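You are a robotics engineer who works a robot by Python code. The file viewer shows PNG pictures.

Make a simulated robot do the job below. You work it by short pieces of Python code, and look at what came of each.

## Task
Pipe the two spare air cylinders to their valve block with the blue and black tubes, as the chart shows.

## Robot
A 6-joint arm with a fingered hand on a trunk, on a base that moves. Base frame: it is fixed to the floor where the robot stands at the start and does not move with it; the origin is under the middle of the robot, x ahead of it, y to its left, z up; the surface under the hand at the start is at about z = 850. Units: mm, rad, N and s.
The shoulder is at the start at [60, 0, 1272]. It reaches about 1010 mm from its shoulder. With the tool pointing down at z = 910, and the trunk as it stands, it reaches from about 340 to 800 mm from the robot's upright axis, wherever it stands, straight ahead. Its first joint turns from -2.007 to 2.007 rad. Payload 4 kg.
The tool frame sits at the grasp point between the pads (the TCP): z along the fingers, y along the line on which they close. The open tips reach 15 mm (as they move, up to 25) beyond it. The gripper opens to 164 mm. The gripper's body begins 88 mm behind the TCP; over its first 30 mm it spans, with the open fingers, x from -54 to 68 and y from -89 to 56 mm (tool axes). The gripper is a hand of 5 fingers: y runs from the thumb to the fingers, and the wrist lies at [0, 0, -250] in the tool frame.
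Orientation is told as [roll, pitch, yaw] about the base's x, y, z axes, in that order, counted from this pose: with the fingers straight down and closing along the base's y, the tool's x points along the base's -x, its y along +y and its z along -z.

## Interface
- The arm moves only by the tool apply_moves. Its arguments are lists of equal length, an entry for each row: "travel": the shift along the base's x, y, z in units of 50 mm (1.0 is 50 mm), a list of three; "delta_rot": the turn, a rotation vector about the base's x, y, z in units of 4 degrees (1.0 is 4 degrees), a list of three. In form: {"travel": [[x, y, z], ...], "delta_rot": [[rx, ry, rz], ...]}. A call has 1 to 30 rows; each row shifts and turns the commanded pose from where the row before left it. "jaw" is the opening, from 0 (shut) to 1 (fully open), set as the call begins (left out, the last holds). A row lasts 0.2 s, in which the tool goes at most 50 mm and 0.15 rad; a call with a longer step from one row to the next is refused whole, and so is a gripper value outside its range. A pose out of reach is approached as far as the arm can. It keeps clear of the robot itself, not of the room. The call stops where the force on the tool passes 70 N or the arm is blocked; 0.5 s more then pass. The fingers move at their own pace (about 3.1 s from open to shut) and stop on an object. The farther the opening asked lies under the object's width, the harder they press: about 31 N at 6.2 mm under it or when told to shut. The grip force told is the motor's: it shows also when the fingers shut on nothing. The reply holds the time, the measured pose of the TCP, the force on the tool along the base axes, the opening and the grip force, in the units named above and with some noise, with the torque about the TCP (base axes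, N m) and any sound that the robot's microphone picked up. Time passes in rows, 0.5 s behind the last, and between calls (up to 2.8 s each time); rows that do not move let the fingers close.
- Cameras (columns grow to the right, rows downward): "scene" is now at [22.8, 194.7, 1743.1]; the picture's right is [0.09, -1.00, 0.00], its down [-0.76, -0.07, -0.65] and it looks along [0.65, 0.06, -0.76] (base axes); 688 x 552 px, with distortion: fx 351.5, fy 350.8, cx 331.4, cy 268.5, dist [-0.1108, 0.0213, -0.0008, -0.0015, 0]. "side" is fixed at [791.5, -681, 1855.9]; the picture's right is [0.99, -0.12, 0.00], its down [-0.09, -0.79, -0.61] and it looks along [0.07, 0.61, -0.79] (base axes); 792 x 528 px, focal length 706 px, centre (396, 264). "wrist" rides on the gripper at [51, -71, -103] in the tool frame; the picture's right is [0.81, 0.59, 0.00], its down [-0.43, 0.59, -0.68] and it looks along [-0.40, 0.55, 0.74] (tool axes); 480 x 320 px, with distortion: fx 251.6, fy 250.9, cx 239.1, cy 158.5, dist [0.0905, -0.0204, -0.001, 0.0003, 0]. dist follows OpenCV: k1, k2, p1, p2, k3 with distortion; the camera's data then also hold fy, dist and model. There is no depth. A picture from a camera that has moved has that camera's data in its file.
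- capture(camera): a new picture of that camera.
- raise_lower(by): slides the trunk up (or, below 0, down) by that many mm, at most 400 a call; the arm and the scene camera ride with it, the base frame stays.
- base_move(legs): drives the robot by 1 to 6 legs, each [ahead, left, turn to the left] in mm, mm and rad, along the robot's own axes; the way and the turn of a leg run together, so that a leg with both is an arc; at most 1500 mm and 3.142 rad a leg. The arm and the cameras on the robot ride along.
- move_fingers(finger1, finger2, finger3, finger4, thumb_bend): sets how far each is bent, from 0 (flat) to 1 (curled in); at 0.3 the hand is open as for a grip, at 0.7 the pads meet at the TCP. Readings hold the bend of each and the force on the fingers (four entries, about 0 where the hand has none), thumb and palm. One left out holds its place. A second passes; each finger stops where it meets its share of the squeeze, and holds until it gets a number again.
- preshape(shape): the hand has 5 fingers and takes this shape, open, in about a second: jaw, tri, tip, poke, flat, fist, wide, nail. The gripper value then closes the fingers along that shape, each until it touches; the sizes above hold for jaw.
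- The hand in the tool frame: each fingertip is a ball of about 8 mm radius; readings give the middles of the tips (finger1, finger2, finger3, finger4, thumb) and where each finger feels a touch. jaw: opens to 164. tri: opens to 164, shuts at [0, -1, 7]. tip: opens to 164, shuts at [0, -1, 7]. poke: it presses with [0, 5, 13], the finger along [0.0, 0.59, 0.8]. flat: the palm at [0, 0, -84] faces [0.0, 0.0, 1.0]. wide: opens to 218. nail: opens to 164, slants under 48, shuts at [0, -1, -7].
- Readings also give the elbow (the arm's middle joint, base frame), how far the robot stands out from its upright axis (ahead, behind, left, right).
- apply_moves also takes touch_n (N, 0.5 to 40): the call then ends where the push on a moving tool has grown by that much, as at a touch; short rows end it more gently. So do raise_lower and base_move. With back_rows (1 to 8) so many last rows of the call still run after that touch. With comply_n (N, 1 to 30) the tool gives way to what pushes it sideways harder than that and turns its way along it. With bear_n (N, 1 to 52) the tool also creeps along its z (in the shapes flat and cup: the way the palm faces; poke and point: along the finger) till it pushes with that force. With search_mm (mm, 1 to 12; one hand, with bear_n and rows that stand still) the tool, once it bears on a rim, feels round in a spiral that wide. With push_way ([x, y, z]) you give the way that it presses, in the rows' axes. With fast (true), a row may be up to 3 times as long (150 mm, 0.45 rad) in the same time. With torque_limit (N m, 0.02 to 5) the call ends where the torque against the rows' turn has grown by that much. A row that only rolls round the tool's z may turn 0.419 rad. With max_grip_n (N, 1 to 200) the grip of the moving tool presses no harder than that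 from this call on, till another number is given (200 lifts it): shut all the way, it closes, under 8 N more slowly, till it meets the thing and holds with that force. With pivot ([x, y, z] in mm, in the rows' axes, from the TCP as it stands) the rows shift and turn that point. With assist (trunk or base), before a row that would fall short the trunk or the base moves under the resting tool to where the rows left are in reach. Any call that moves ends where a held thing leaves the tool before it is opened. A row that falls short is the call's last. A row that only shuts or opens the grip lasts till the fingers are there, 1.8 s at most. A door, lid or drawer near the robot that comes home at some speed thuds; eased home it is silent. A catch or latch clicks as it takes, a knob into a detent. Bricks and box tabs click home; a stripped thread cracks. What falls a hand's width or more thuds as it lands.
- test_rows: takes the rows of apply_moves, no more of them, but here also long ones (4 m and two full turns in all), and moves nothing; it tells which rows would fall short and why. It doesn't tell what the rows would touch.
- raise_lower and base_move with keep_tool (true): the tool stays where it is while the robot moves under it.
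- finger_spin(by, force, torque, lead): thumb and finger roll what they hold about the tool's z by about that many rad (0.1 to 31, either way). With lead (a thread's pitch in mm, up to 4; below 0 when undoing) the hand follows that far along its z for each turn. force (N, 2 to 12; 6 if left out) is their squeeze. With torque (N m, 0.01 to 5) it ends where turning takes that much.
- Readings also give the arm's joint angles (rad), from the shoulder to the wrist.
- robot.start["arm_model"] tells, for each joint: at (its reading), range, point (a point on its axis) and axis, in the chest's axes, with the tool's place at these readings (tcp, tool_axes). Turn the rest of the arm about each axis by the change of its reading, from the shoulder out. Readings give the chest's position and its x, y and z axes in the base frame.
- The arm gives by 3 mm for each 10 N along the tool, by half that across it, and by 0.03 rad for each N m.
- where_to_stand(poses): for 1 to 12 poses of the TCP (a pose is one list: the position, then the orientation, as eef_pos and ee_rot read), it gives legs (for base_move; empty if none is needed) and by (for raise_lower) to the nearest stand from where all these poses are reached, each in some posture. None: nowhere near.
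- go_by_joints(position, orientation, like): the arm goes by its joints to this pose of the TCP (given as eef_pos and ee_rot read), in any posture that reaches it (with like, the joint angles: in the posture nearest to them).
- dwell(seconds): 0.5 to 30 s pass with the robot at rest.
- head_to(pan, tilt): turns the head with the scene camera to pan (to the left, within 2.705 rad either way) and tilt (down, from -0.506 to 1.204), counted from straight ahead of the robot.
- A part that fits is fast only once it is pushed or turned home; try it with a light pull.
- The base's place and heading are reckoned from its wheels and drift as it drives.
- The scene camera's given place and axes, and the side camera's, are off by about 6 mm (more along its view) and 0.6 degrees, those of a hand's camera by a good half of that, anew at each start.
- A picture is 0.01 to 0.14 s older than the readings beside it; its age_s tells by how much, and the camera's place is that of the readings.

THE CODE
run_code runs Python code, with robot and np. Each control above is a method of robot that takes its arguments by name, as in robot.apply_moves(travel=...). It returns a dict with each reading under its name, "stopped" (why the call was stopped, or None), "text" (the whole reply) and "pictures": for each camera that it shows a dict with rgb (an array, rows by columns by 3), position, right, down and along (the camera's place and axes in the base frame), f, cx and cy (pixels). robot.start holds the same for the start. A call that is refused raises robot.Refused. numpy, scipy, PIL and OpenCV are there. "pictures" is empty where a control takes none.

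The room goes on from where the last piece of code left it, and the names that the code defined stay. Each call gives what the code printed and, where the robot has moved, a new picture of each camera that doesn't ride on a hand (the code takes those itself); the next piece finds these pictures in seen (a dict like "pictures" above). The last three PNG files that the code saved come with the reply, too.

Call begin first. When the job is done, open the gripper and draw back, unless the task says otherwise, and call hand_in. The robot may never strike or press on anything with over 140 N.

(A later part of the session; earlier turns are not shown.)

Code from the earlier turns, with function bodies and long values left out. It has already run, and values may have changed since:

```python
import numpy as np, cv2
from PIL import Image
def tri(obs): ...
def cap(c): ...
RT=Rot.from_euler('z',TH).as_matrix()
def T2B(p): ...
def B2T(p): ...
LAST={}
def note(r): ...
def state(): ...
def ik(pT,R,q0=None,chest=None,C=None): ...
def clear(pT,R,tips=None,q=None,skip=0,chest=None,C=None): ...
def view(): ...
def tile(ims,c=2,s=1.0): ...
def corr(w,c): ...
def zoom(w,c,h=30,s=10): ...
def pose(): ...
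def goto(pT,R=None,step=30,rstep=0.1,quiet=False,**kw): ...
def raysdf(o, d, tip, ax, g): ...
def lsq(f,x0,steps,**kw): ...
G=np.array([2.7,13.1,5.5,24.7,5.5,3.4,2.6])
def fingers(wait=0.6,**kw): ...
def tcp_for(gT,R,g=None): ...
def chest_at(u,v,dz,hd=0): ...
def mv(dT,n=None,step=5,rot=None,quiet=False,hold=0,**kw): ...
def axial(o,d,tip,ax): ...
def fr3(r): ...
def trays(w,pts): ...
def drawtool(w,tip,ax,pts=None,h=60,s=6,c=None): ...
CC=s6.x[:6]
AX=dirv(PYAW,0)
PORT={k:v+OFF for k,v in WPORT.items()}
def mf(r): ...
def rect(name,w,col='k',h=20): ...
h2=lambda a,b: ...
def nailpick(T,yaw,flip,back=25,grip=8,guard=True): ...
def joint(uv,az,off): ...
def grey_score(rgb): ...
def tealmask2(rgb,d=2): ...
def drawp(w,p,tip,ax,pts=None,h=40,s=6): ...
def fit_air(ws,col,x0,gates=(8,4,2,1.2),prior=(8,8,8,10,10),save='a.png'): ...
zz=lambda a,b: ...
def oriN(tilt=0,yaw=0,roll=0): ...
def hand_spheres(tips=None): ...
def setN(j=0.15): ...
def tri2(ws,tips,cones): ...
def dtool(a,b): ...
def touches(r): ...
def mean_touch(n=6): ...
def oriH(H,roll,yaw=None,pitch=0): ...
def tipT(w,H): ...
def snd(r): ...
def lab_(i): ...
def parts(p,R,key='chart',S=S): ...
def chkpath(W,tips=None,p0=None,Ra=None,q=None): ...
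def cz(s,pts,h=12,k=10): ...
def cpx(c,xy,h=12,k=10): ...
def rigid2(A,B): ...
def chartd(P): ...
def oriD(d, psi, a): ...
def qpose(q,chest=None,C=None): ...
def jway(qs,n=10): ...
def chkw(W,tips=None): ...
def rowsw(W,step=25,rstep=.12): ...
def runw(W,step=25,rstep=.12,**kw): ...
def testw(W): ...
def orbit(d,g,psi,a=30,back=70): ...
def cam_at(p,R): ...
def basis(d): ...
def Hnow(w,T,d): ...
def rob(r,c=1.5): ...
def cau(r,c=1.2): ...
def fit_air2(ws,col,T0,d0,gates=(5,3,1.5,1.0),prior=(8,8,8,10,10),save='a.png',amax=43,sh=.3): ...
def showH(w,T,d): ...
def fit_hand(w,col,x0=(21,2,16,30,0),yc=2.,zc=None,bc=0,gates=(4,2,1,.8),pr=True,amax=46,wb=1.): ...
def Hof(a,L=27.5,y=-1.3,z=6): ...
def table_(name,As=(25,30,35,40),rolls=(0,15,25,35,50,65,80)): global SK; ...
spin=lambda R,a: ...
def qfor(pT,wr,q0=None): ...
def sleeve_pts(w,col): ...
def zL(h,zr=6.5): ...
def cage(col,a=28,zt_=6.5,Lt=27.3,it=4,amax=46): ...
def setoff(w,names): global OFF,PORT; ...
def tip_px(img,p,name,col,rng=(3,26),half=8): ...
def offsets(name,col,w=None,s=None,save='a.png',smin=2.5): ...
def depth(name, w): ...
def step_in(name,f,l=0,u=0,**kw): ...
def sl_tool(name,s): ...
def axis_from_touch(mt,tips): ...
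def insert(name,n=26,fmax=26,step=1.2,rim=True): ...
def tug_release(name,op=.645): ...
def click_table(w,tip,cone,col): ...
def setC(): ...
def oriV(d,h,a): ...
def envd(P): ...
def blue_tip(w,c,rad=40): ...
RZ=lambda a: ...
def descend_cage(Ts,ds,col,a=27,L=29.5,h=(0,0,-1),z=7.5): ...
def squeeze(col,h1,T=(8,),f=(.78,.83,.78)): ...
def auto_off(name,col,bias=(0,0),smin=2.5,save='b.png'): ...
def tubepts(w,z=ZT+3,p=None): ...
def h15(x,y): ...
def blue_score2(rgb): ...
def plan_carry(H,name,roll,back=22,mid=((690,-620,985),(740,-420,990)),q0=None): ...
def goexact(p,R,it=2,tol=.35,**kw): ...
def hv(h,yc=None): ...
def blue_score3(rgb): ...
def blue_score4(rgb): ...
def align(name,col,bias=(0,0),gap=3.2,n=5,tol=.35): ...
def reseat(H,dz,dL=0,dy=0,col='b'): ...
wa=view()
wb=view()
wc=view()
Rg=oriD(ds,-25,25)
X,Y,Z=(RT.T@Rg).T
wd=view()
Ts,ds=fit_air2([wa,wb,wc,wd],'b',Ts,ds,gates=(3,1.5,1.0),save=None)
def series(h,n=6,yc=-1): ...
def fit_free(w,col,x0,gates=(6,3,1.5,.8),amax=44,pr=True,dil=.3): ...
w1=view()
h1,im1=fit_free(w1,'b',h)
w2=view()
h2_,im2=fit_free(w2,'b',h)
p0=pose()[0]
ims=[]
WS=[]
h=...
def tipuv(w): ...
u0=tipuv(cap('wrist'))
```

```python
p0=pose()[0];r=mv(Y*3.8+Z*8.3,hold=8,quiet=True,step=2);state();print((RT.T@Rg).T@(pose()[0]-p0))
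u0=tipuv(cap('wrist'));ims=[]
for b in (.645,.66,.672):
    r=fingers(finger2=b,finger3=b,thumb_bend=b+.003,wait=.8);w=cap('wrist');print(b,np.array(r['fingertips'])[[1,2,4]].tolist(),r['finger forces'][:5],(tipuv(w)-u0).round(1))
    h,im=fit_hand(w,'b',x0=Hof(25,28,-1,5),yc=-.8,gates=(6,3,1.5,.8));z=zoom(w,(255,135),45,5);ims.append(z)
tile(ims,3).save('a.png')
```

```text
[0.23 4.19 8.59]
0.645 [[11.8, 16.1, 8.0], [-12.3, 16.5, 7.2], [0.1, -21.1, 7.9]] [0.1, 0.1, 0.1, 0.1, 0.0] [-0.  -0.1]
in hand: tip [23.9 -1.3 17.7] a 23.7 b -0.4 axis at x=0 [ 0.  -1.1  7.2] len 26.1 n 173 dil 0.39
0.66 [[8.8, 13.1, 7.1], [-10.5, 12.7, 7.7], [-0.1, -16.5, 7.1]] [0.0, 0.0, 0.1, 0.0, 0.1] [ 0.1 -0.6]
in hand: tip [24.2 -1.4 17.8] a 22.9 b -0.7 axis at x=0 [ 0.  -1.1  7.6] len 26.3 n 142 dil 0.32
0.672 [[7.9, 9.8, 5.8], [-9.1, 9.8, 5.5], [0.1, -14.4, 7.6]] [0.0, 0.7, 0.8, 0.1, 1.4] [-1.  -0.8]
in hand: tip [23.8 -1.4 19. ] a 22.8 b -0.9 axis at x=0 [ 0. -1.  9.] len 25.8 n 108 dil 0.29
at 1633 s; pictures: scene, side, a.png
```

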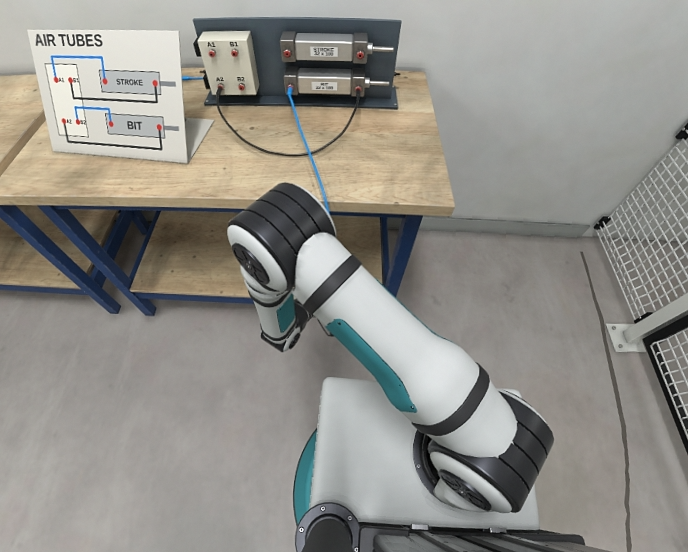

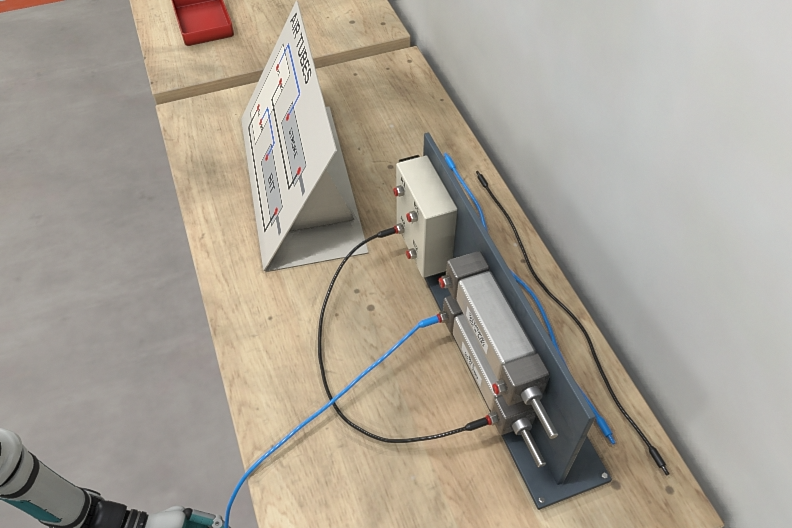

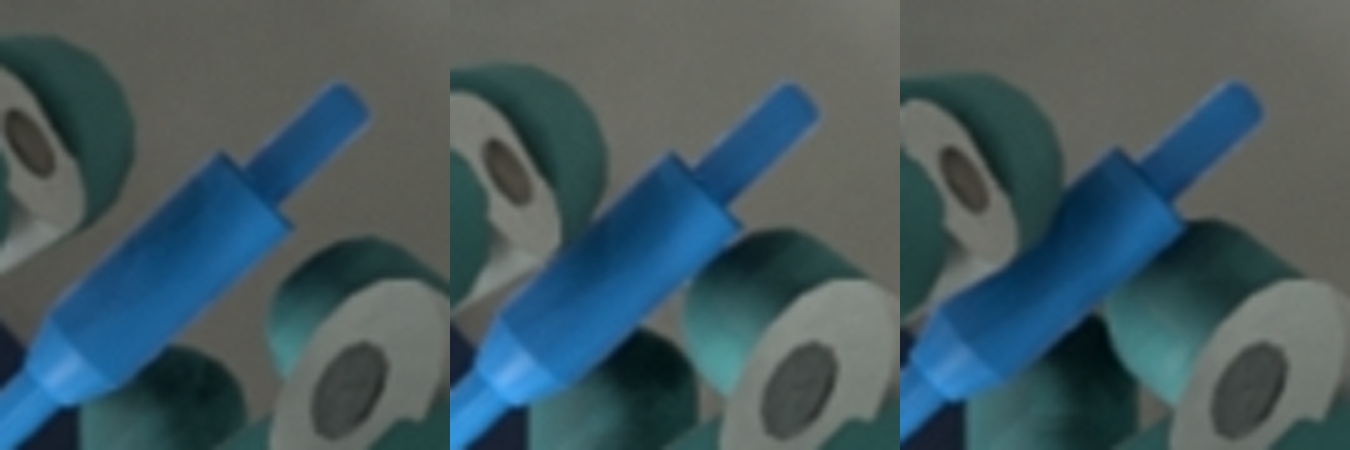

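```python
H,yc=squeeze('b',h,T=(4,));_=fit_free(view(),'b',H)
```

```text
open 46.8 grip 4.7 tips [[7.3, 8.0, 5.0], [-7.7, 8.4, 5.9], [0.4, -14.2, 6.6]] ff [0.0, 2.7, 3.2, 0.0, 4.7, 0.0] F [-0.9  1.1  0.3] ['touch: [-, [5.3, 4.9, 7.2], [-5.9, 4.0, 3.6], -, [0.4, -8.5, 7.7]]']
in hand: tip [25.  -2.9 16.3] a 21.5 b -2.6 axis at x=0 [ 0.  -1.7  6.5] len 26.9 n 105 dil 0.16
touch axis [[2.3, 1.5, 9.8], [-3.6, -0.2, 2.0], [-0.4, -2.5, 7.4]] z at x=0 [8.9 3.4 7.6]
in hand: tip [25.  -2.8 16.5] a 21.8 b -2.5 axis at x=0 [ 0.  -1.6  6.6] len 26.9 n 105 dil 0.19
open 46.8 grip 5.1 tips [[7.3, 8.0, 5.0], [-7.7, 8.4, 5.9], [0.4, -14.2, 6.6]] ff [0.1, 2.7, 3.2, 0.0, 4.6, 0.0] F [-0.2 -0.3 -0.3] ['touch: [-, [4.6, 4.5, 7.2], [-6.1, 4.0, 3.1], -, [0.2, -7.8, 7.2]]']
free: tip [25.9 -5.1 12.6] a 24.2 b 0.2 axis at x=0 [ 0.  -5.2  1. ] len 28.4 n 97 dil 0.07
at 1644 s; pictures: scene, side, a.png
```

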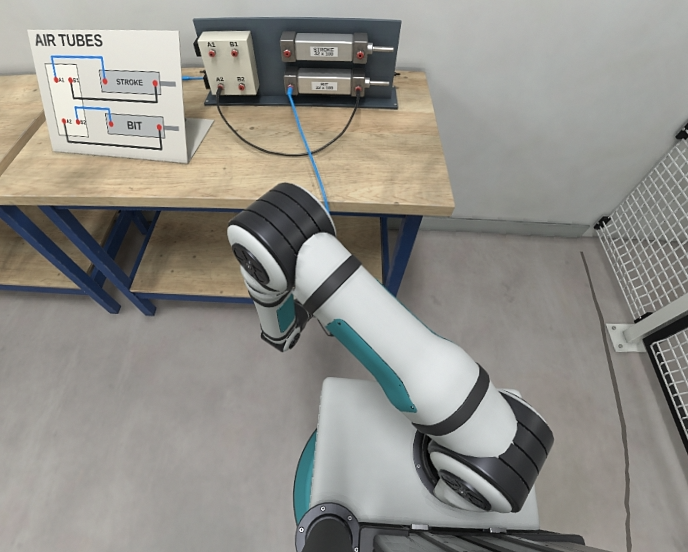

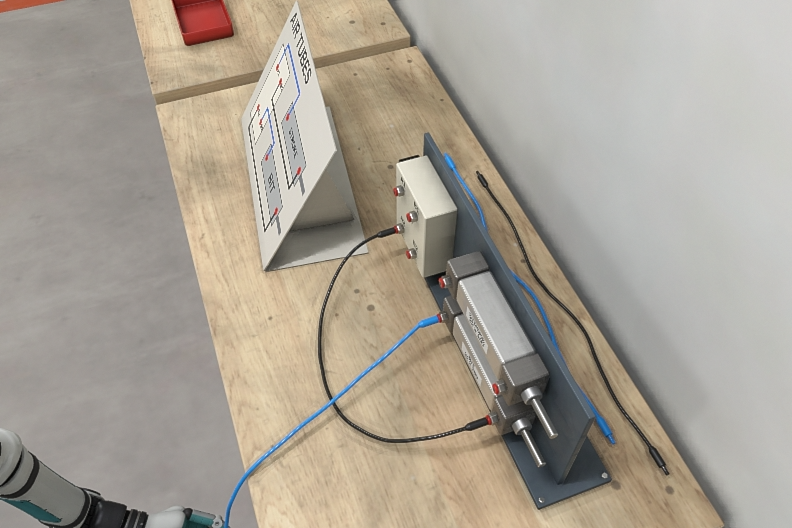

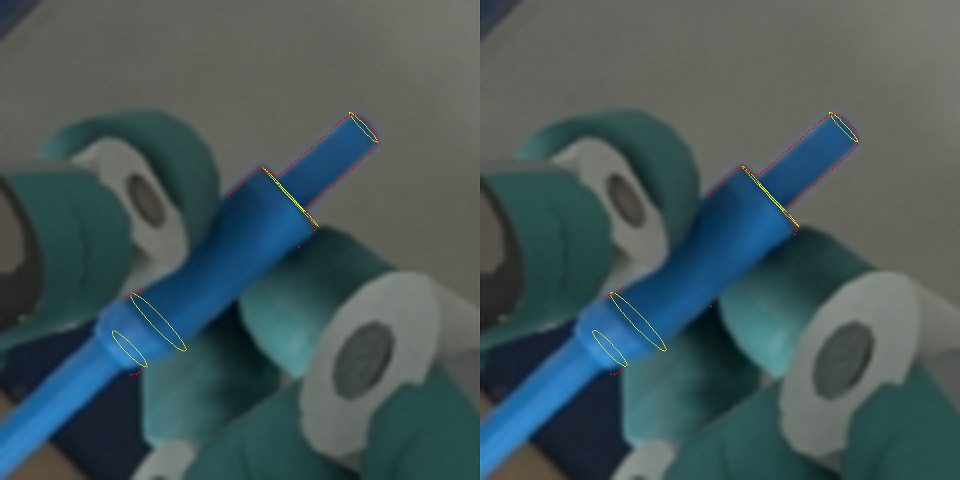

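```python
SK=[PORT['B2']];ch,C_=chest_at(120,-470,-350)
for a in (22,26,30):
  Hh=Hof(a,27,-1.7,6.5)
  for roll in (15,25,35,45):
    R=oriH(Hh,roll);p=tcp_for(PORT['B2']+AX*7,R,Hh[:3]);q,e=ik(p,R,[-.4,.4,0,1.5,.5,.8,1.6],ch,C_)
    print(a,roll,clear(p,R,q=q,chest=ch,C=C_),q.round(2))
q0=np.array(LAST['joint angles']);p,R=pose()
q1,e=ik([440,-370,740],R);q2=qfor([440,-310,920],(-1,.8,1.7),q1);q3=qfor([470,-270,980],(0,.85,1.3),q2)
W=[(p+[-12,5,20],R)]+jway([q1,q2,q3]);chkw(W)
for pp,RR in W: print(pp.round(0),'tipdir',B2T(RR@dtool(22,0)).round(2))
```

```text
22 15 {'table': 53, 'panel': 15, 'fit': 9, 'chart': 70, 'wall': 302} [-0.46  0.7   0.    1.    0.08  0.99  2.01]
22 25 {'table': 56, 'panel': 15, 'fit': 17, 'chart': 82, 'wall': 301} [-0.4   0.65  0.    1.12  0.31  0.87  1.88]
22 35 {'table': 55, 'panel': 15, 'fit': 27, 'chart': 83, 'wall': 300} [-0.35  0.62  0.    1.22  0.58  0.79  1.7 ]
22 45 {'table': 51, 'panel': 15, 'fit': 25, 'chart': 85, 'wall': 299} [-0.3   0.61  0.    1.3   0.88  0.77  1.48]
26 15 {'table': 51, 'panel': 16, 'fit': 14, 'chart': 63, 'wall': 304} [-0.47  0.65  0.    1.1   0.04  0.87  2.05]
26 25 {'table': 53, 'panel': 16, 'fit': 21, 'chart': 79, 'wall': 304} [-0.42  0.61  0.    1.21  0.28  0.76  1.9 ]
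26 35 {'table': 54, 'panel': 16, 'fit': 31, 'chart': 80, 'wall': 304} [-0.36  0.58  0.    1.3   0.58  0.68  1.69]
26 45 {'table': 50, 'panel': 16, 'fit': 34, 'chart': 82, 'wall': 304} [-0.32  0.57  0.    1.38  0.92  0.66  1.44]
30 15 {'table': 48, 'panel': 18, 'fit': 19, 'chart': 57, 'wall': 305} [-0.48  0.61  0.    1.19 -0.02  0.77  2.09]
30 25 {'table': 51, 'panel': 18, 'fit': 25, 'chart': 76, 'wall': 305} [-0.43  0.57  0.    1.29  0.25  0.65  1.93]
30 35 {'table': 53, 'panel': 18, 'fit': 34, 'chart': 78, 'wall': 305} [-0.38  0.54  0.    1.37  0.59  0.58  1.69]
30 45 {'table': 49, 'panel': 18, 'fit': 39, 'chart': 80, 'wall': 305} [-0.33  0.54  0.    1.44  0.97  0.56  1.39]
way {'table': 81, 'panel': 395, 'fit': 381, 'chart': 318, 'wall': 677} ikerr 0.0 margin 0.27 min|q5| 0.80 qend [-0.69  0.15  0.    1.8  -0.    0.85  1.3 ]
[ 469. -397.  644.] tipdir [-0.03  0.02 -1.  ]
[ 444. -355.  792.] tipdir [ 0.03  0.39 -0.92]
[ 443. -334.  850.] tipdir [ 0.15  0.7  -0.7 ]
[ 440. -310.  920.] tipdir [ 0.3   0.88 -0.36]
[ 446. -314.  924.] tipdir [ 0.39  0.87 -0.31]
[ 451. -307.  934.] tipdir [ 0.46  0.85 -0.24]
[ 458. -291.  951.] tipdir [ 0.53  0.83 -0.16]
[ 470. -270.  980.] tipdir [ 0.58  0.81 -0.06]
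at 1644 s; pictures: none, as the robot has not moved
```

```python
q2=qfor([440,-335,920],(-1,.8,1.7),q1);q3=qfor([480,-320,1010],(0,.9,1.55),q2)
W=[(p+[-12,5,20],R)]+jway([q1,q2,q3])
if chkw(W): r=runw(W,step=20,rstep=.1)
fr3(r);w=view();H,im=fit_hand(w,'b',x0=H,yc=yc,gates=(4,2,1.5,.8),wb=.4);Image.fromarray(im).save('a.png')
```

```text
way {'table': 81, 'panel': 390, 'fit': 383, 'chart': 348, 'wall': 669} ikerr 0.0 margin 0.27 min|q5| 0.80 qend [-0.61  0.07  0.    1.83 -0.    0.9   1.55]
at [ 480.5 -319.5 1009.2] F [ 0.7 -0.6 -0.5] err [ 0.5  0.5 -0.8] rot 0.46deg q [-0.62  0.06  0.    1.84 -0.01  0.91  1.56] 
open 46.7 grip 4.4 tips [[7.3, 8.0, 5.0], [-7.4, 7.6, 4.8], [0.4, -14.2, 6.6]] ff [0.0, 3.4, 2.1, 0.0, 3.8, 0.0] F [ 0.7 -0.6 -0.5] ['touch: [-, [5.1, 5.4, 5.5], [-3.7, 6.1, 5.8], -, [1.2, -8.2, 7.1]]']
in hand: tip [24.6 -1.4 19.2] a 33.3 b 0.3 axis at x=0 [ 0.  -1.5  3. ] len 29.5 n 62 dil -0.12
at 1653 s; pictures: scene, side, a.png
```

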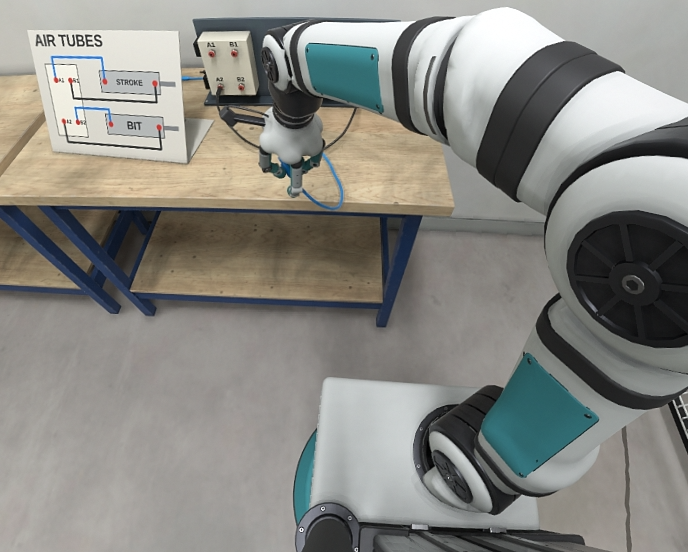

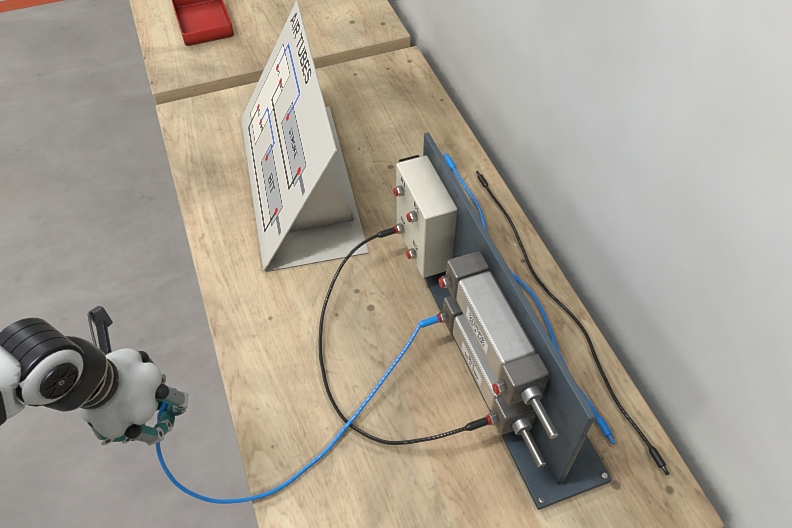

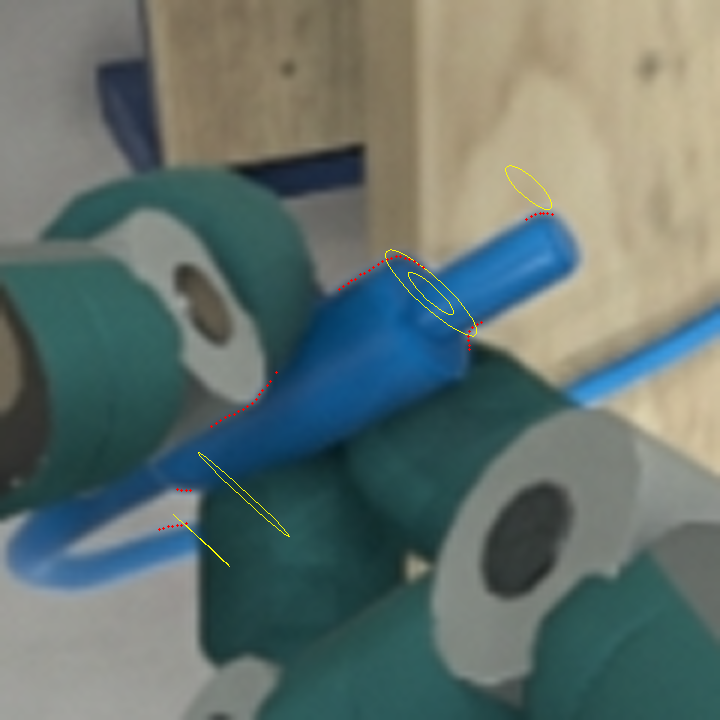

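```python
ims=[]
for a0 in (0,10):
    H1,im=fit_hand(w,'b',x0=Hof(a0,27,-2,7),yc=-2,gates=(6,4,2,1.5,.8),wb=.3,amax=40);ims.append(im)
tile(ims,2).save('a.png');Image.fromarray(w['rgb']).resize((960,640),Image.LANCZOS).save('c.png')
```

```text
in hand: tip [27.  -3.5  5.9] a -6.1 b -3.2 axis at x=0 [ 0.  -2.   8.8] len 27.2 n 94 dil 0.17
in hand: tip [27.  -3.5  6. ] a -5.9 b -3.1 axis at x=0 [ 0.  -2.   8.8] len 27.2 n 94 dil 0.17
at 1653 s; pictures: a.png, c.png
```

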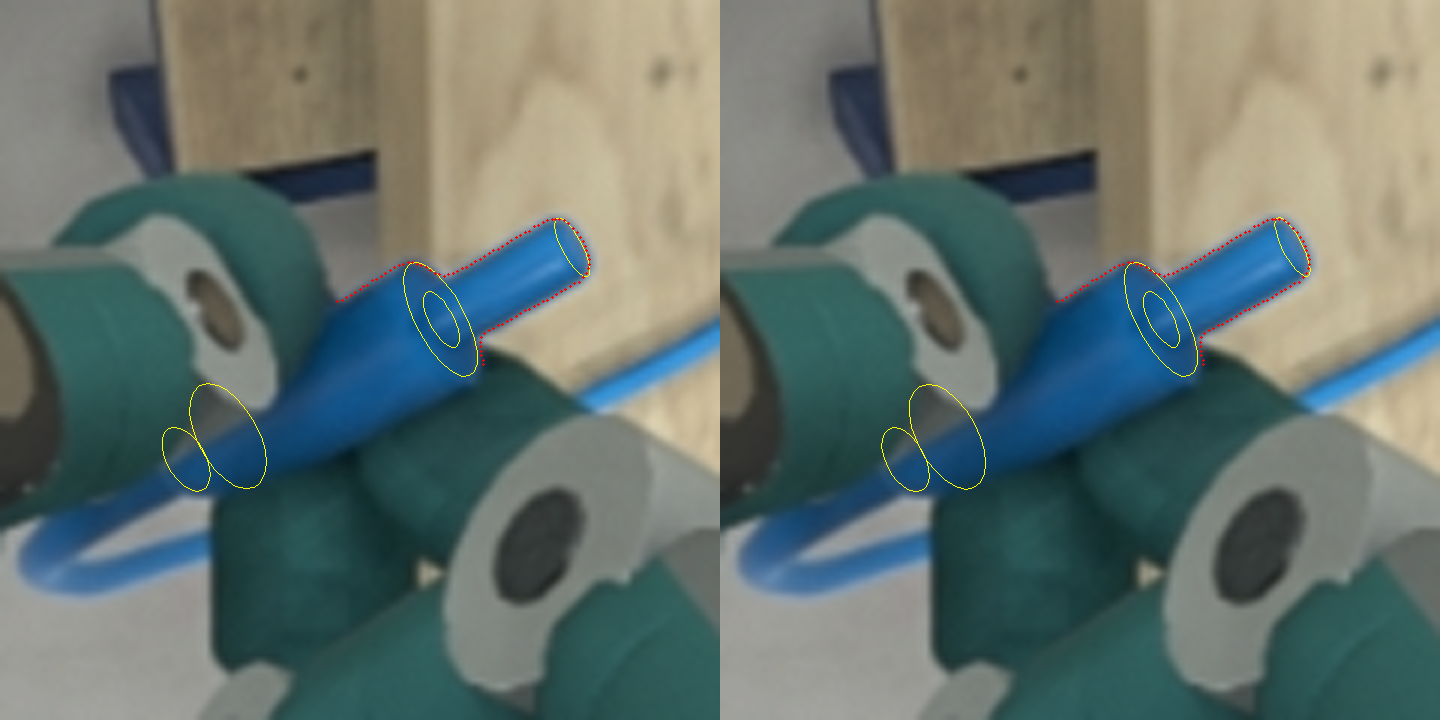

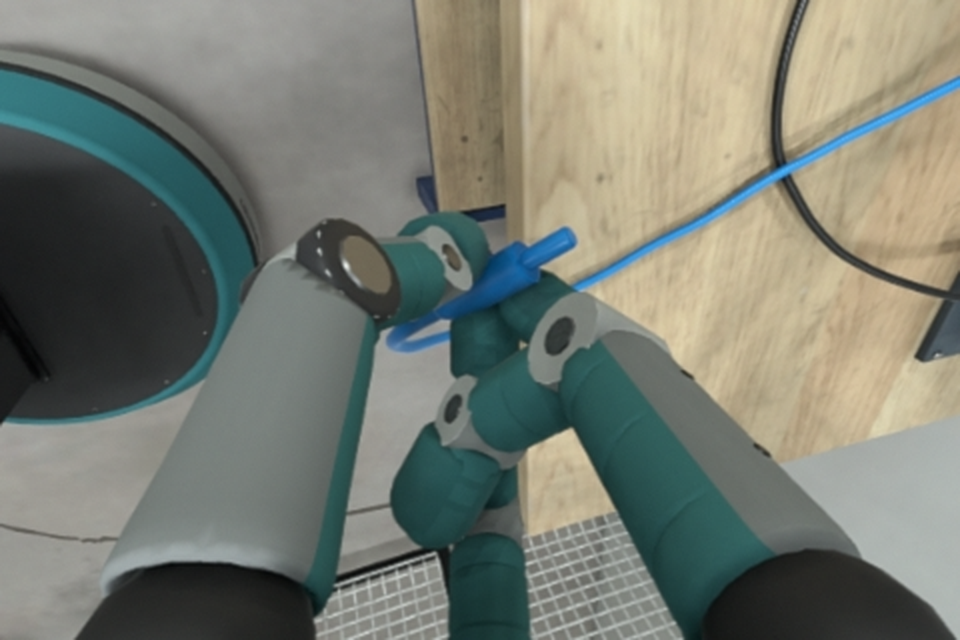

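```python
P5,R5=p,R
W=jway([q3,q2,q1])+[(P5+[-12,5,20],R5),(P5+[0,0,4],R5)]
if chkw(W): r=runw(W,step=20,rstep=.1)
fr3(r);w=view();H1,im=fit_hand(w,'b',x0=Hof(10,27,-2,7),yc=-2,gates=(8,6,4,2,1.5,.8),wb=.3,amax=40)
r=fingers(finger2=.62,finger3=.62,thumb_bend=.62,wait=2.5);w2=view()
Image.fromarray(np.hstack([im,cv2.resize(w2['rgb'],(1080,720))])).save('a.png')
```

```text
way {'table': 81, 'panel': 394, 'fit': 386, 'chart': 348, 'wall': 673} ikerr 0.0 margin 0.26 min|q5| 0.80 qend [-0.94  1.06  0.    1.99 -1.72  1.14  1.48]
at [ 480.8 -402.7  624.5] F [-0.3 -0.5 -0.3] err [ 0.1 -1.  -3.1] rot 0.21deg q [-0.94  1.06  0.    1.99 -1.72  1.14  1.48] STOP stopped in row 5: the held thing left the tool; the commanded pose is now the measured one
open 42.5 grip 0.0 tips [[7.5, 6.6, 3.9], [-7.2, 6.5, 4.8], [0.0, -9.3, 4.8]] ff [0.0, 0.1, 0.1, 0.0, 0.0, 0.0] F [-0.3 -0.5 -0.3] []
in hand: tip [45.9 -2.2 16.8] a 13.9 b -0.2 axis at x=0 [ 0.  -2.   5.4] len 47.3 n 22 dil 0.00
at 1669 s; pictures: scene, side, a.png
```

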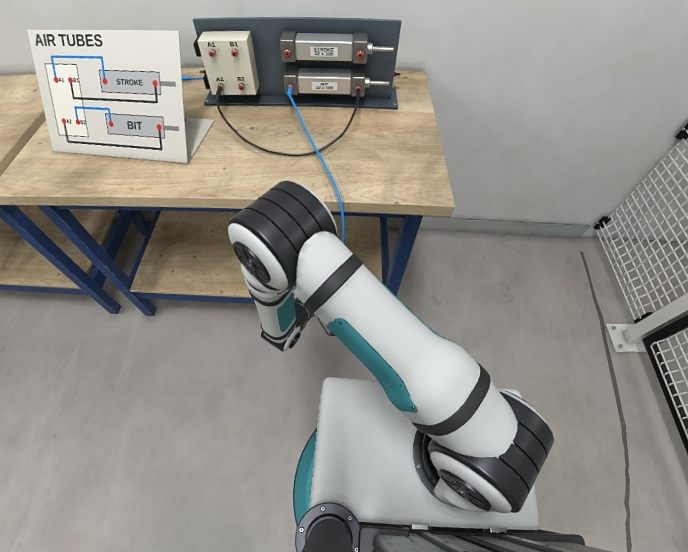

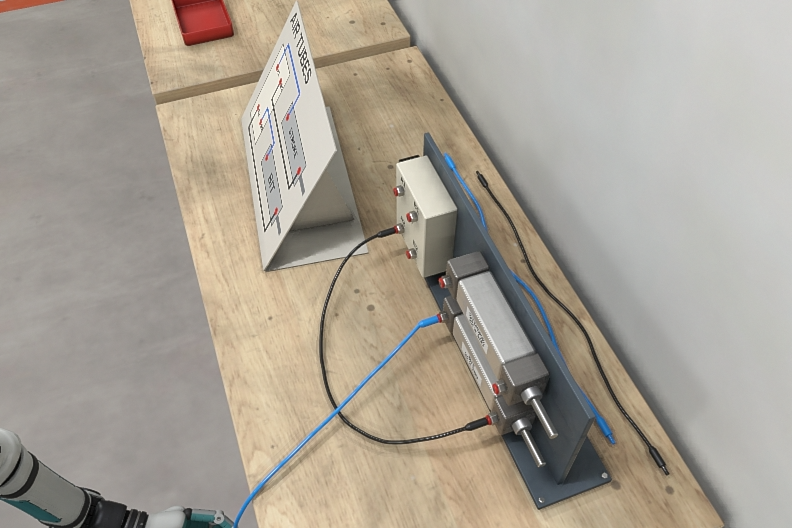

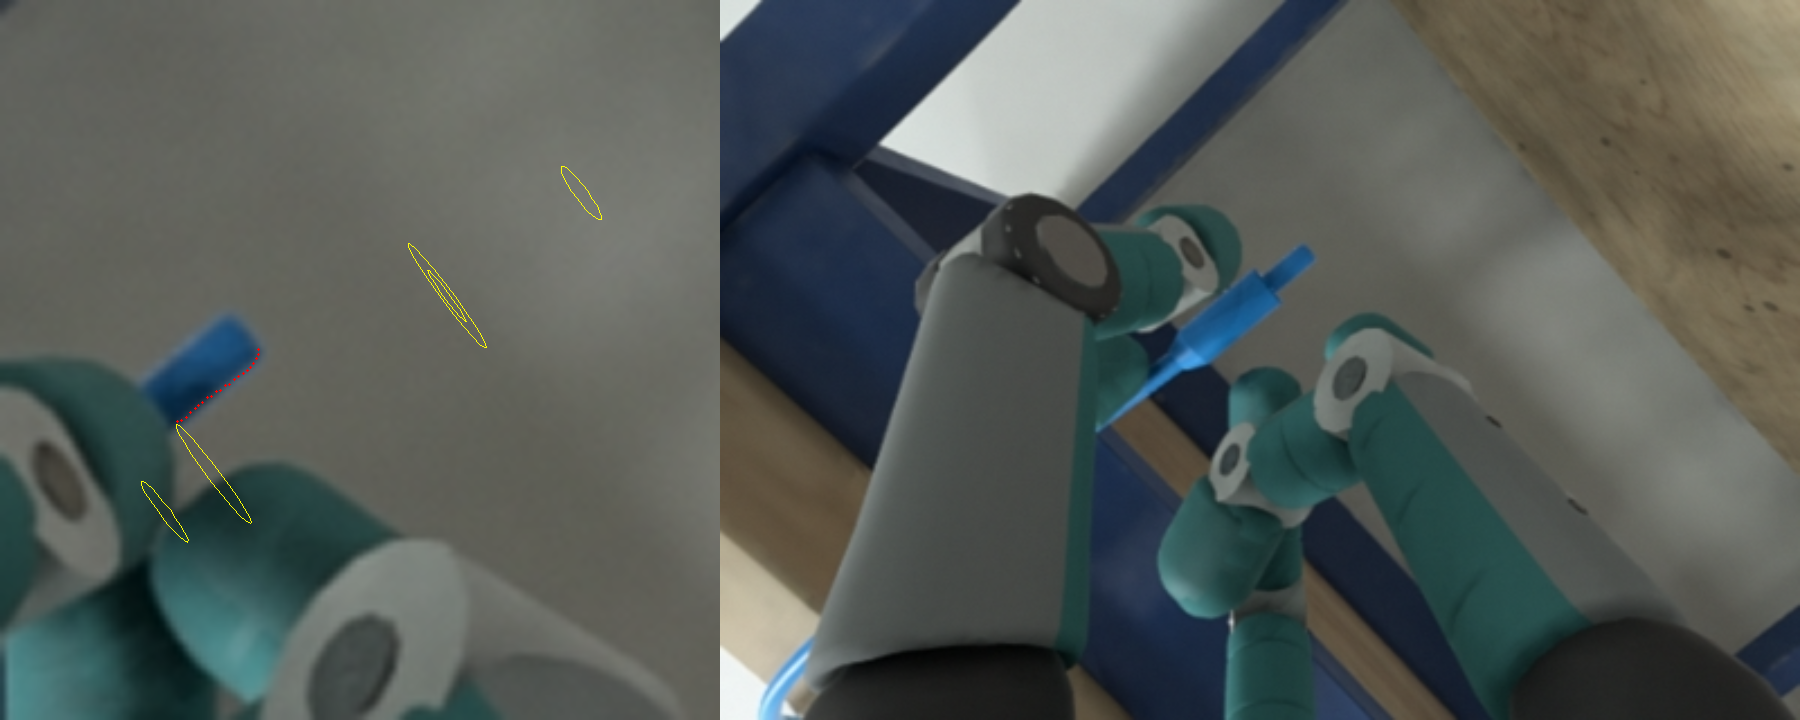

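```python
p,R=pose();X,Y,Z=(RT.T@R).T
r=goto(p-Z*70,R,step=8,quiet=True);r=note(robot.dwell(seconds=2));wa=view()
r=goto(p-Z*60-Y*45-X*25,R,step=15,quiet=True);wb=view()
r=goto(p-Z*45-Y*15-X*15,R,step=15,quiet=True);wc=view()
tile([wa,wb,wc],2,1.5).save('c.png')
```

```text
at 1677 s; pictures: scene, side, c.png
```

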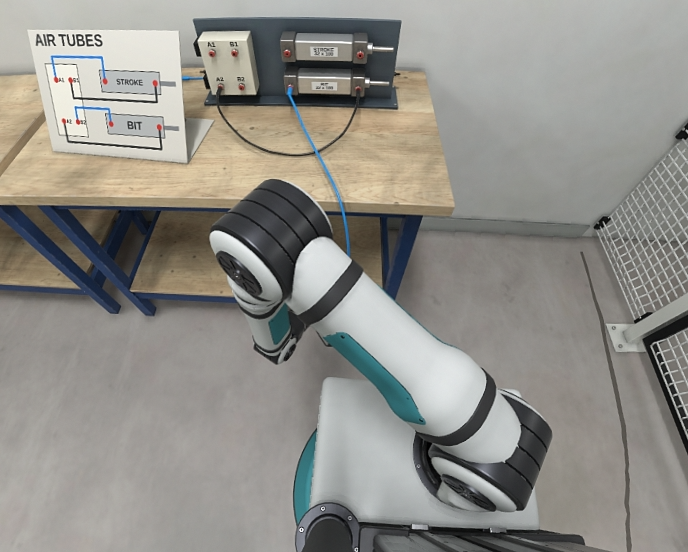

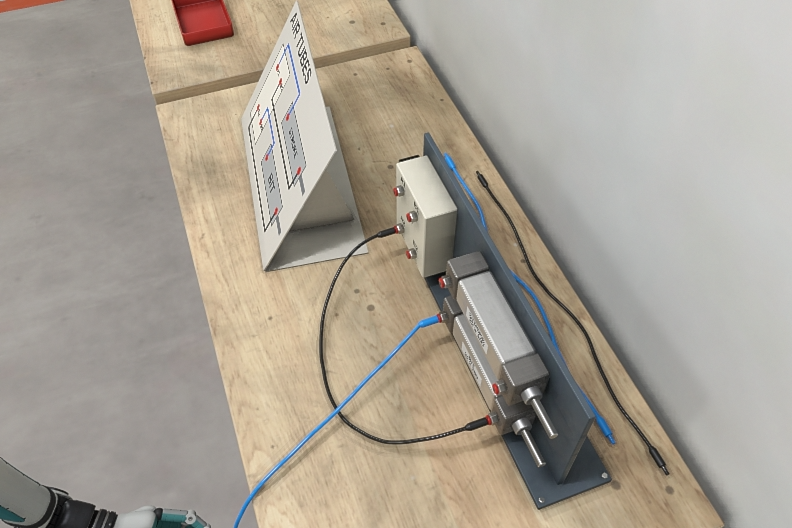

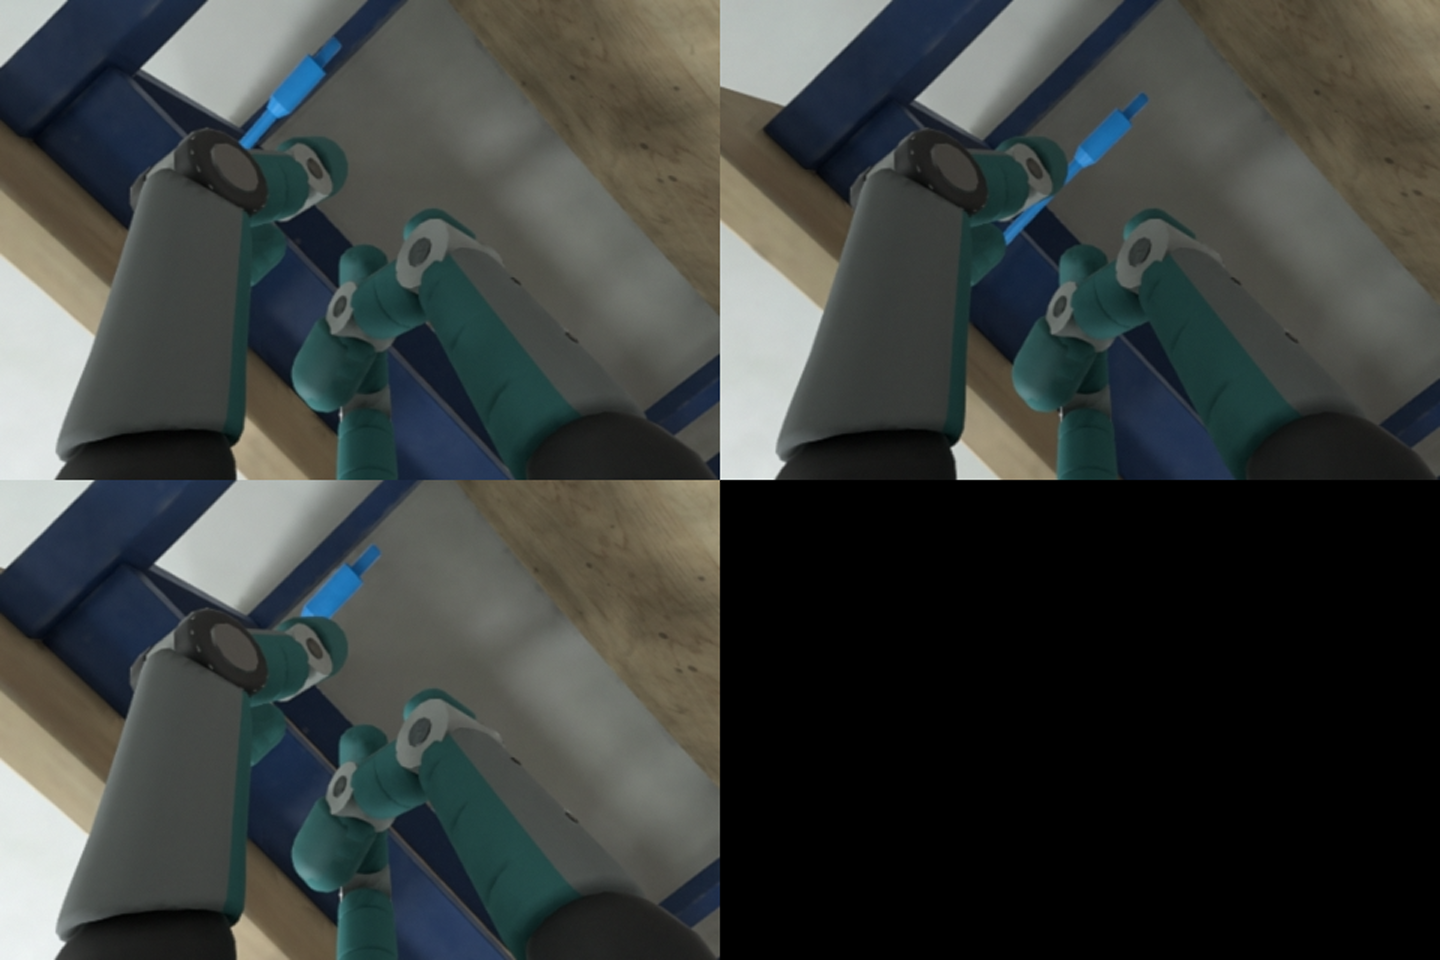

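```python
told=R5.T@T2B(Ts-P5);print('old pred tip in tool',told.round(1),'actual (25,-2.8,16.5)');BIAS=np.array([24.4,-2.2,17.3])-told;print(BIAS)
def blue_score5(rgb):
    a=cv2.GaussianBlur(rgb.astype(np.float32),(0,0),.5);return np.minimum(blue_score4(rgb),(a[...,1]-a[...,0]-22)*2)
blue_score=blue_score5
tp=[h15(337,43),h15(1145-720,97),h15(377,549-480)]
a_,e1=tri([(corr(w,CC),*uv) for w,uv in zip((wa,wb,wc),tp)]);print(B2T(a_),e1)
Ts,ds=fit_air2([wa,wb,wc],'b',B2T(a_),[0,0,-1],gates=(4,2,1.5,1.0))
```

```text
old pred tip in tool [23.3 -6.1 10.3] actual (25,-2.8,16.5)
[1.13 3.91 6.96]
[ 488.59 -444.34  606.38] [0.28, 0.29, 0.57]
air: tip [ 480.1 -443.6  609. ] dir [-0.05 -0.03 -1.  ] n [79, 75, 74] shift [ 0.2 -1.1  0.5 -0.2  1.1 -0.7  0.   0.   0.3  0.4]
at 1677 s; pictures: a.png
```

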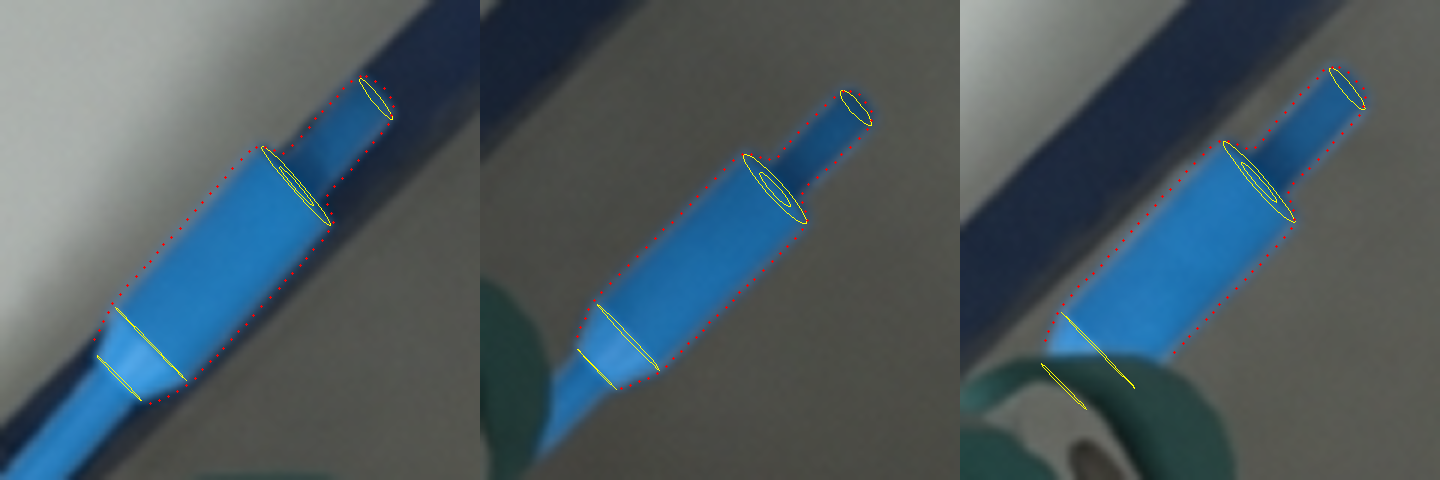

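```python
G0=G.copy()
for k in (1.03,1.055,1.08):
    G=G0*k;T_,d_=fit_air2([wa,wb,wc],'b',B2T(a_),[0,0,-1],gates=(4,2,1.5,1.0),amax=45,save=None)
G=G0*1.055;Ts,ds=fit_air2([wa,wb,wc],'b',B2T(a_),[0,0,-1],gates=(4,2,1.5,1.0),amax=45)
```

```text
air: tip [ 483.3 -444.   608. ] dir [-0.05 -0.03 -1.  ] n [81, 77, 74] shift [ 0.2 -0.8  0.3 -0.2  0.7 -0.6 -0.   0.1  0.2  0.3]
air: tip [ 485.9 -444.4  607.2] dir [-0.04 -0.03 -1.  ] n [80, 76, 74] shift [ 0.2 -0.5  0.3 -0.2  0.4 -0.5  0.   0.1  0.2  0.3]
air: tip [ 488.7 -444.8  606.3] dir [-0.05 -0.03 -1.  ] n [78, 74, 74] shift [ 0.2 -0.2  0.2 -0.2  0.1 -0.4 -0.   0.1  0.2  0.2]
air: tip [ 485.9 -444.4  607.2] dir [-0.04 -0.03 -1.  ] n [80, 76, 74] shift [ 0.2 -0.5  0.3 -0.2  0.4 -0.5  0.   0.1  0.2  0.3]
at 1677 s; pictures: a.png
```

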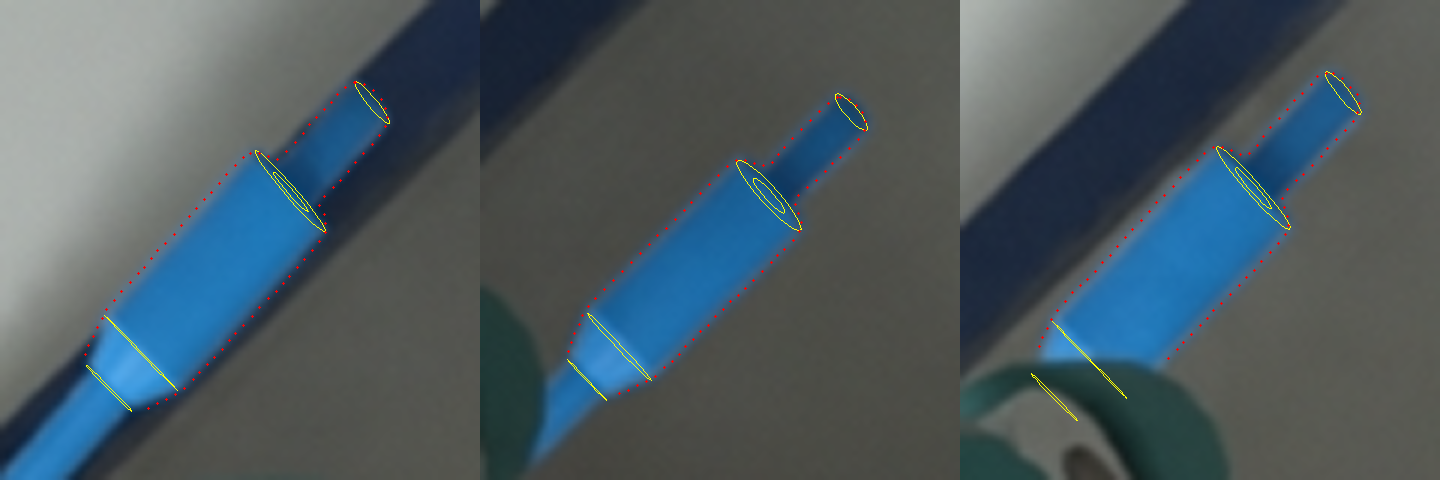

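```python
G=G0*1.06;Ts,ds=fit_air2([wa,wb,wc],'b',B2T(a_),[0,0,-1],gates=(4,2,1.5,1.0),amax=45,save=None)
def close_steps(col='b',bs=(.645,.66,.672),a=27):
    w=cap('wrist');u0=tipuv(w) if col=='b' else None;ims=[];h=Hof(a,29,-1.5,6.5);h,im=fit_free(w,col,h,dil=.25);ims.append(im);h0=h.copy()
    for b in bs:
        r=fingers(finger2=b,finger3=b,thumb_bend=b+.003,wait=.8);w=cap('wrist');t=np.array(r['fingertips'])
        print(b,t[[1,2,4]].tolist(),[r['finger forces'][j] for j in(1,2,4)],'' if u0 is None else (tipuv(w)-u0).round(1))
        h,im=fit_hand(w,col,x0=h,yc=-1.5,gates=(5,3,1.5,.8));ims.append(cv2.resize(im,(480,480)))
    tile(ims,4,.75).save('a.png');return h
Rg=oriD(ds,-25,28);pg=tcp_for(Ts-ds*29,Rg,np.array([0,-1.5,6.5]));X,Y,Z=(RT.T@Rg).T
r=goto(pg-Z*30,Rg,step=8,quiet=True);wd=view();Ts,ds=fit_air2([wa,wb,wc,wd],'b',Ts,ds,gates=(3,1.5,1.0),amax=45,save=None);pg=tcp_for(Ts-ds*29,Rg,np.array([0,-1.5,6.5]))
r=goto(pg,Rg,step=3);state();print(Hnow(view(),Ts,ds).round(1));h=close_steps()
```

```text
air: tip [ 486.3 -444.4  607. ] dir [-0.05 -0.03 -1.  ] n [80, 75, 74] shift [ 0.2 -0.4  0.3 -0.1  0.4 -0.5 -0.1  0.1  0.2  0.2]
air: tip [ 486.1 -444.3  607. ] dir [-0.07 -0.03 -1.  ] n [79, 75, 74, 76] shift [ 0.4 -0.4  0.3 -0.1  0.3 -0.4  0.1  0.1  0.2 -0.4 -0.  -0.1  0.2]
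at [ 485.5 -441.3  637.2] F [0.5 0.2 0.8] err [ 1.7 -1.7 -1.8] rot 0.15deg q [-0.85  0.96  0.    2.1  -1.78  1.03  1.42] 
[25.5 -1.  16.9 26.5 -0.3]
free: tip [25.8 -0.6 18.3] a 27.5 b 0.9 axis at x=0 [ 0.  -1.   4.9] len 29.1 n 176 dil -0.03
0.645 [[12.5, 17.0, 6.7], [-12.7, 16.5, 7.3], [0.2, -21.3, 6.7]] [0.0, 0.1, 0.0] [0. 0.]
in hand: tip [26.2 -1.3 17.3] a 27.1 b 0.4 axis at x=0 [ 0.  -1.5  3.9] len 29.5 n 180 dil -0.11
0.66 [[10.0, 13.4, 7.0], [-10.9, 12.6, 7.3], [-0.4, -15.7, 6.5]] [0.0, 0.0, 0.0] [ 0.3 -0.5]
in hand: tip [26.3 -1.5 17.1] a 27.1 b 0.1 axis at x=0 [ 0.  -1.5  3.6] len 29.5 n 166 dil -0.10
0.672 [[8.2, 9.3, 6.1], [-8.2, 12.1, 6.8], [-0.3, -14.8, 6.3]] [0.6, 0.0, 0.7] [-1.9 -0.9]
in hand: tip [25.2 -1.5 18.4] a 26.1 b 0.3 axis at x=0 [ 0.  -1.6  6. ] len 28.1 n 133 dil -0.07
at 1687 s; pictures: scene, side, a.png
```

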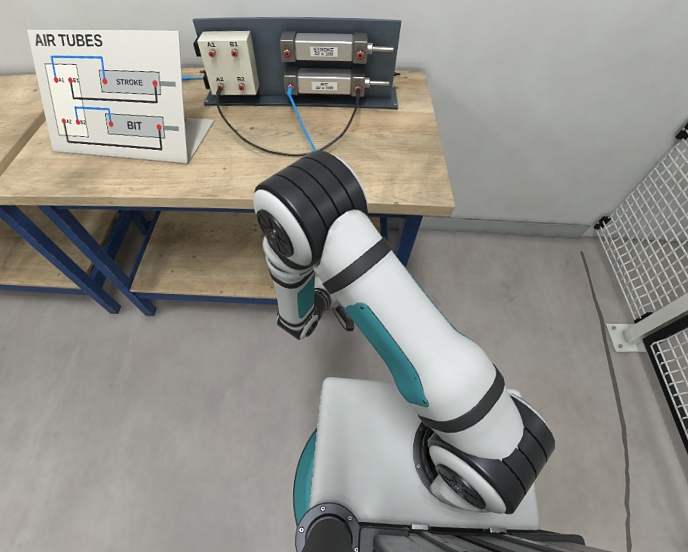

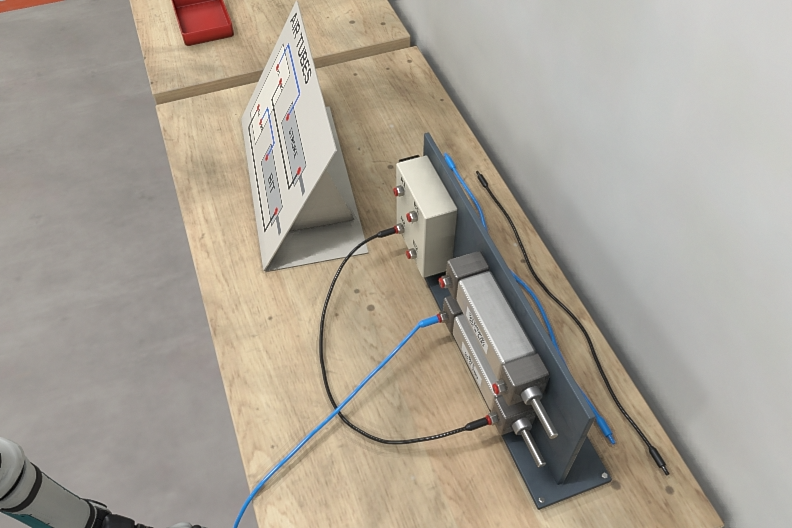

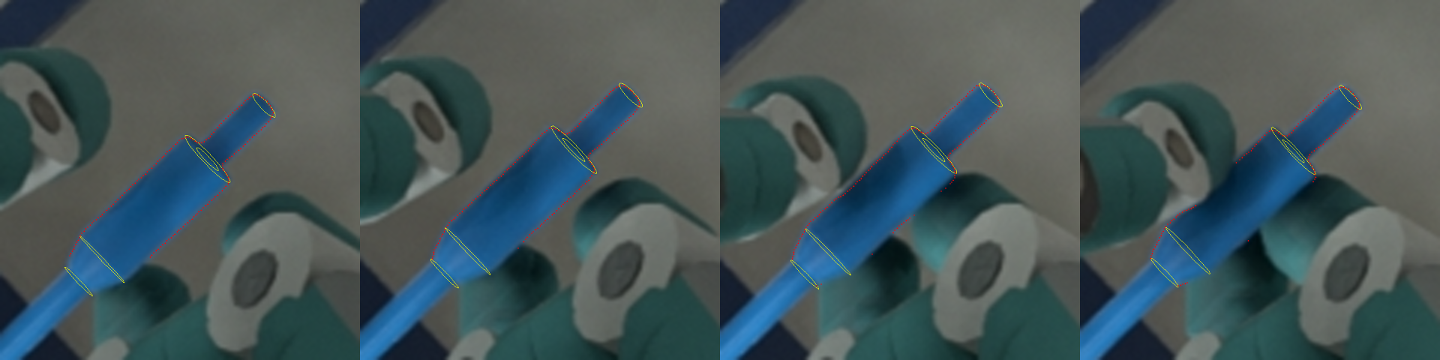

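```python
fingers(finger2=.64,finger3=.64,thumb_bend=.64,wait=1)
p0=pose()[0];r=mv(-Z*1.6,hold=5,quiet=True,max_grip_n=24);state();print((RT.T@Rg).T@(pose()[0]-p0));h=close_steps(bs=(.66,.672))
```

```text
[-0.64  1.79 -1.99]
free: tip [25.8 -2.1 20.3] a 26.4 b -0.0 axis at x=0 [ 0.  -2.1  7.5] len 28.8 n 175 dil -0.02
0.66 [[10.7, 13.8, 7.6], [-9.4, 14.7, 6.8], [0.6, -16.2, 7.5]] [0.1, 0.1, 0.1] [-0. -0.]
in hand: tip [25.5 -1.7 21.1] a 26.4 b -0.2 axis at x=0 [ 0.  -1.6  8.4] len 28.5 n 152 dil -0.08
0.672 [[8.2, 11.4, 6.0], [-7.5, 11.2, 5.6], [-0.5, -13.4, 7.6]] [0.6, 0.9, 1.3] [0.7 1.8]
in hand: tip [25.9 -1.2 20.4] a 27.3 b 0.5 axis at x=0 [ 0.  -1.4  7. ] len 29.2 n 117 dil -0.25
at 1695 s; pictures: scene, side, a.png
```

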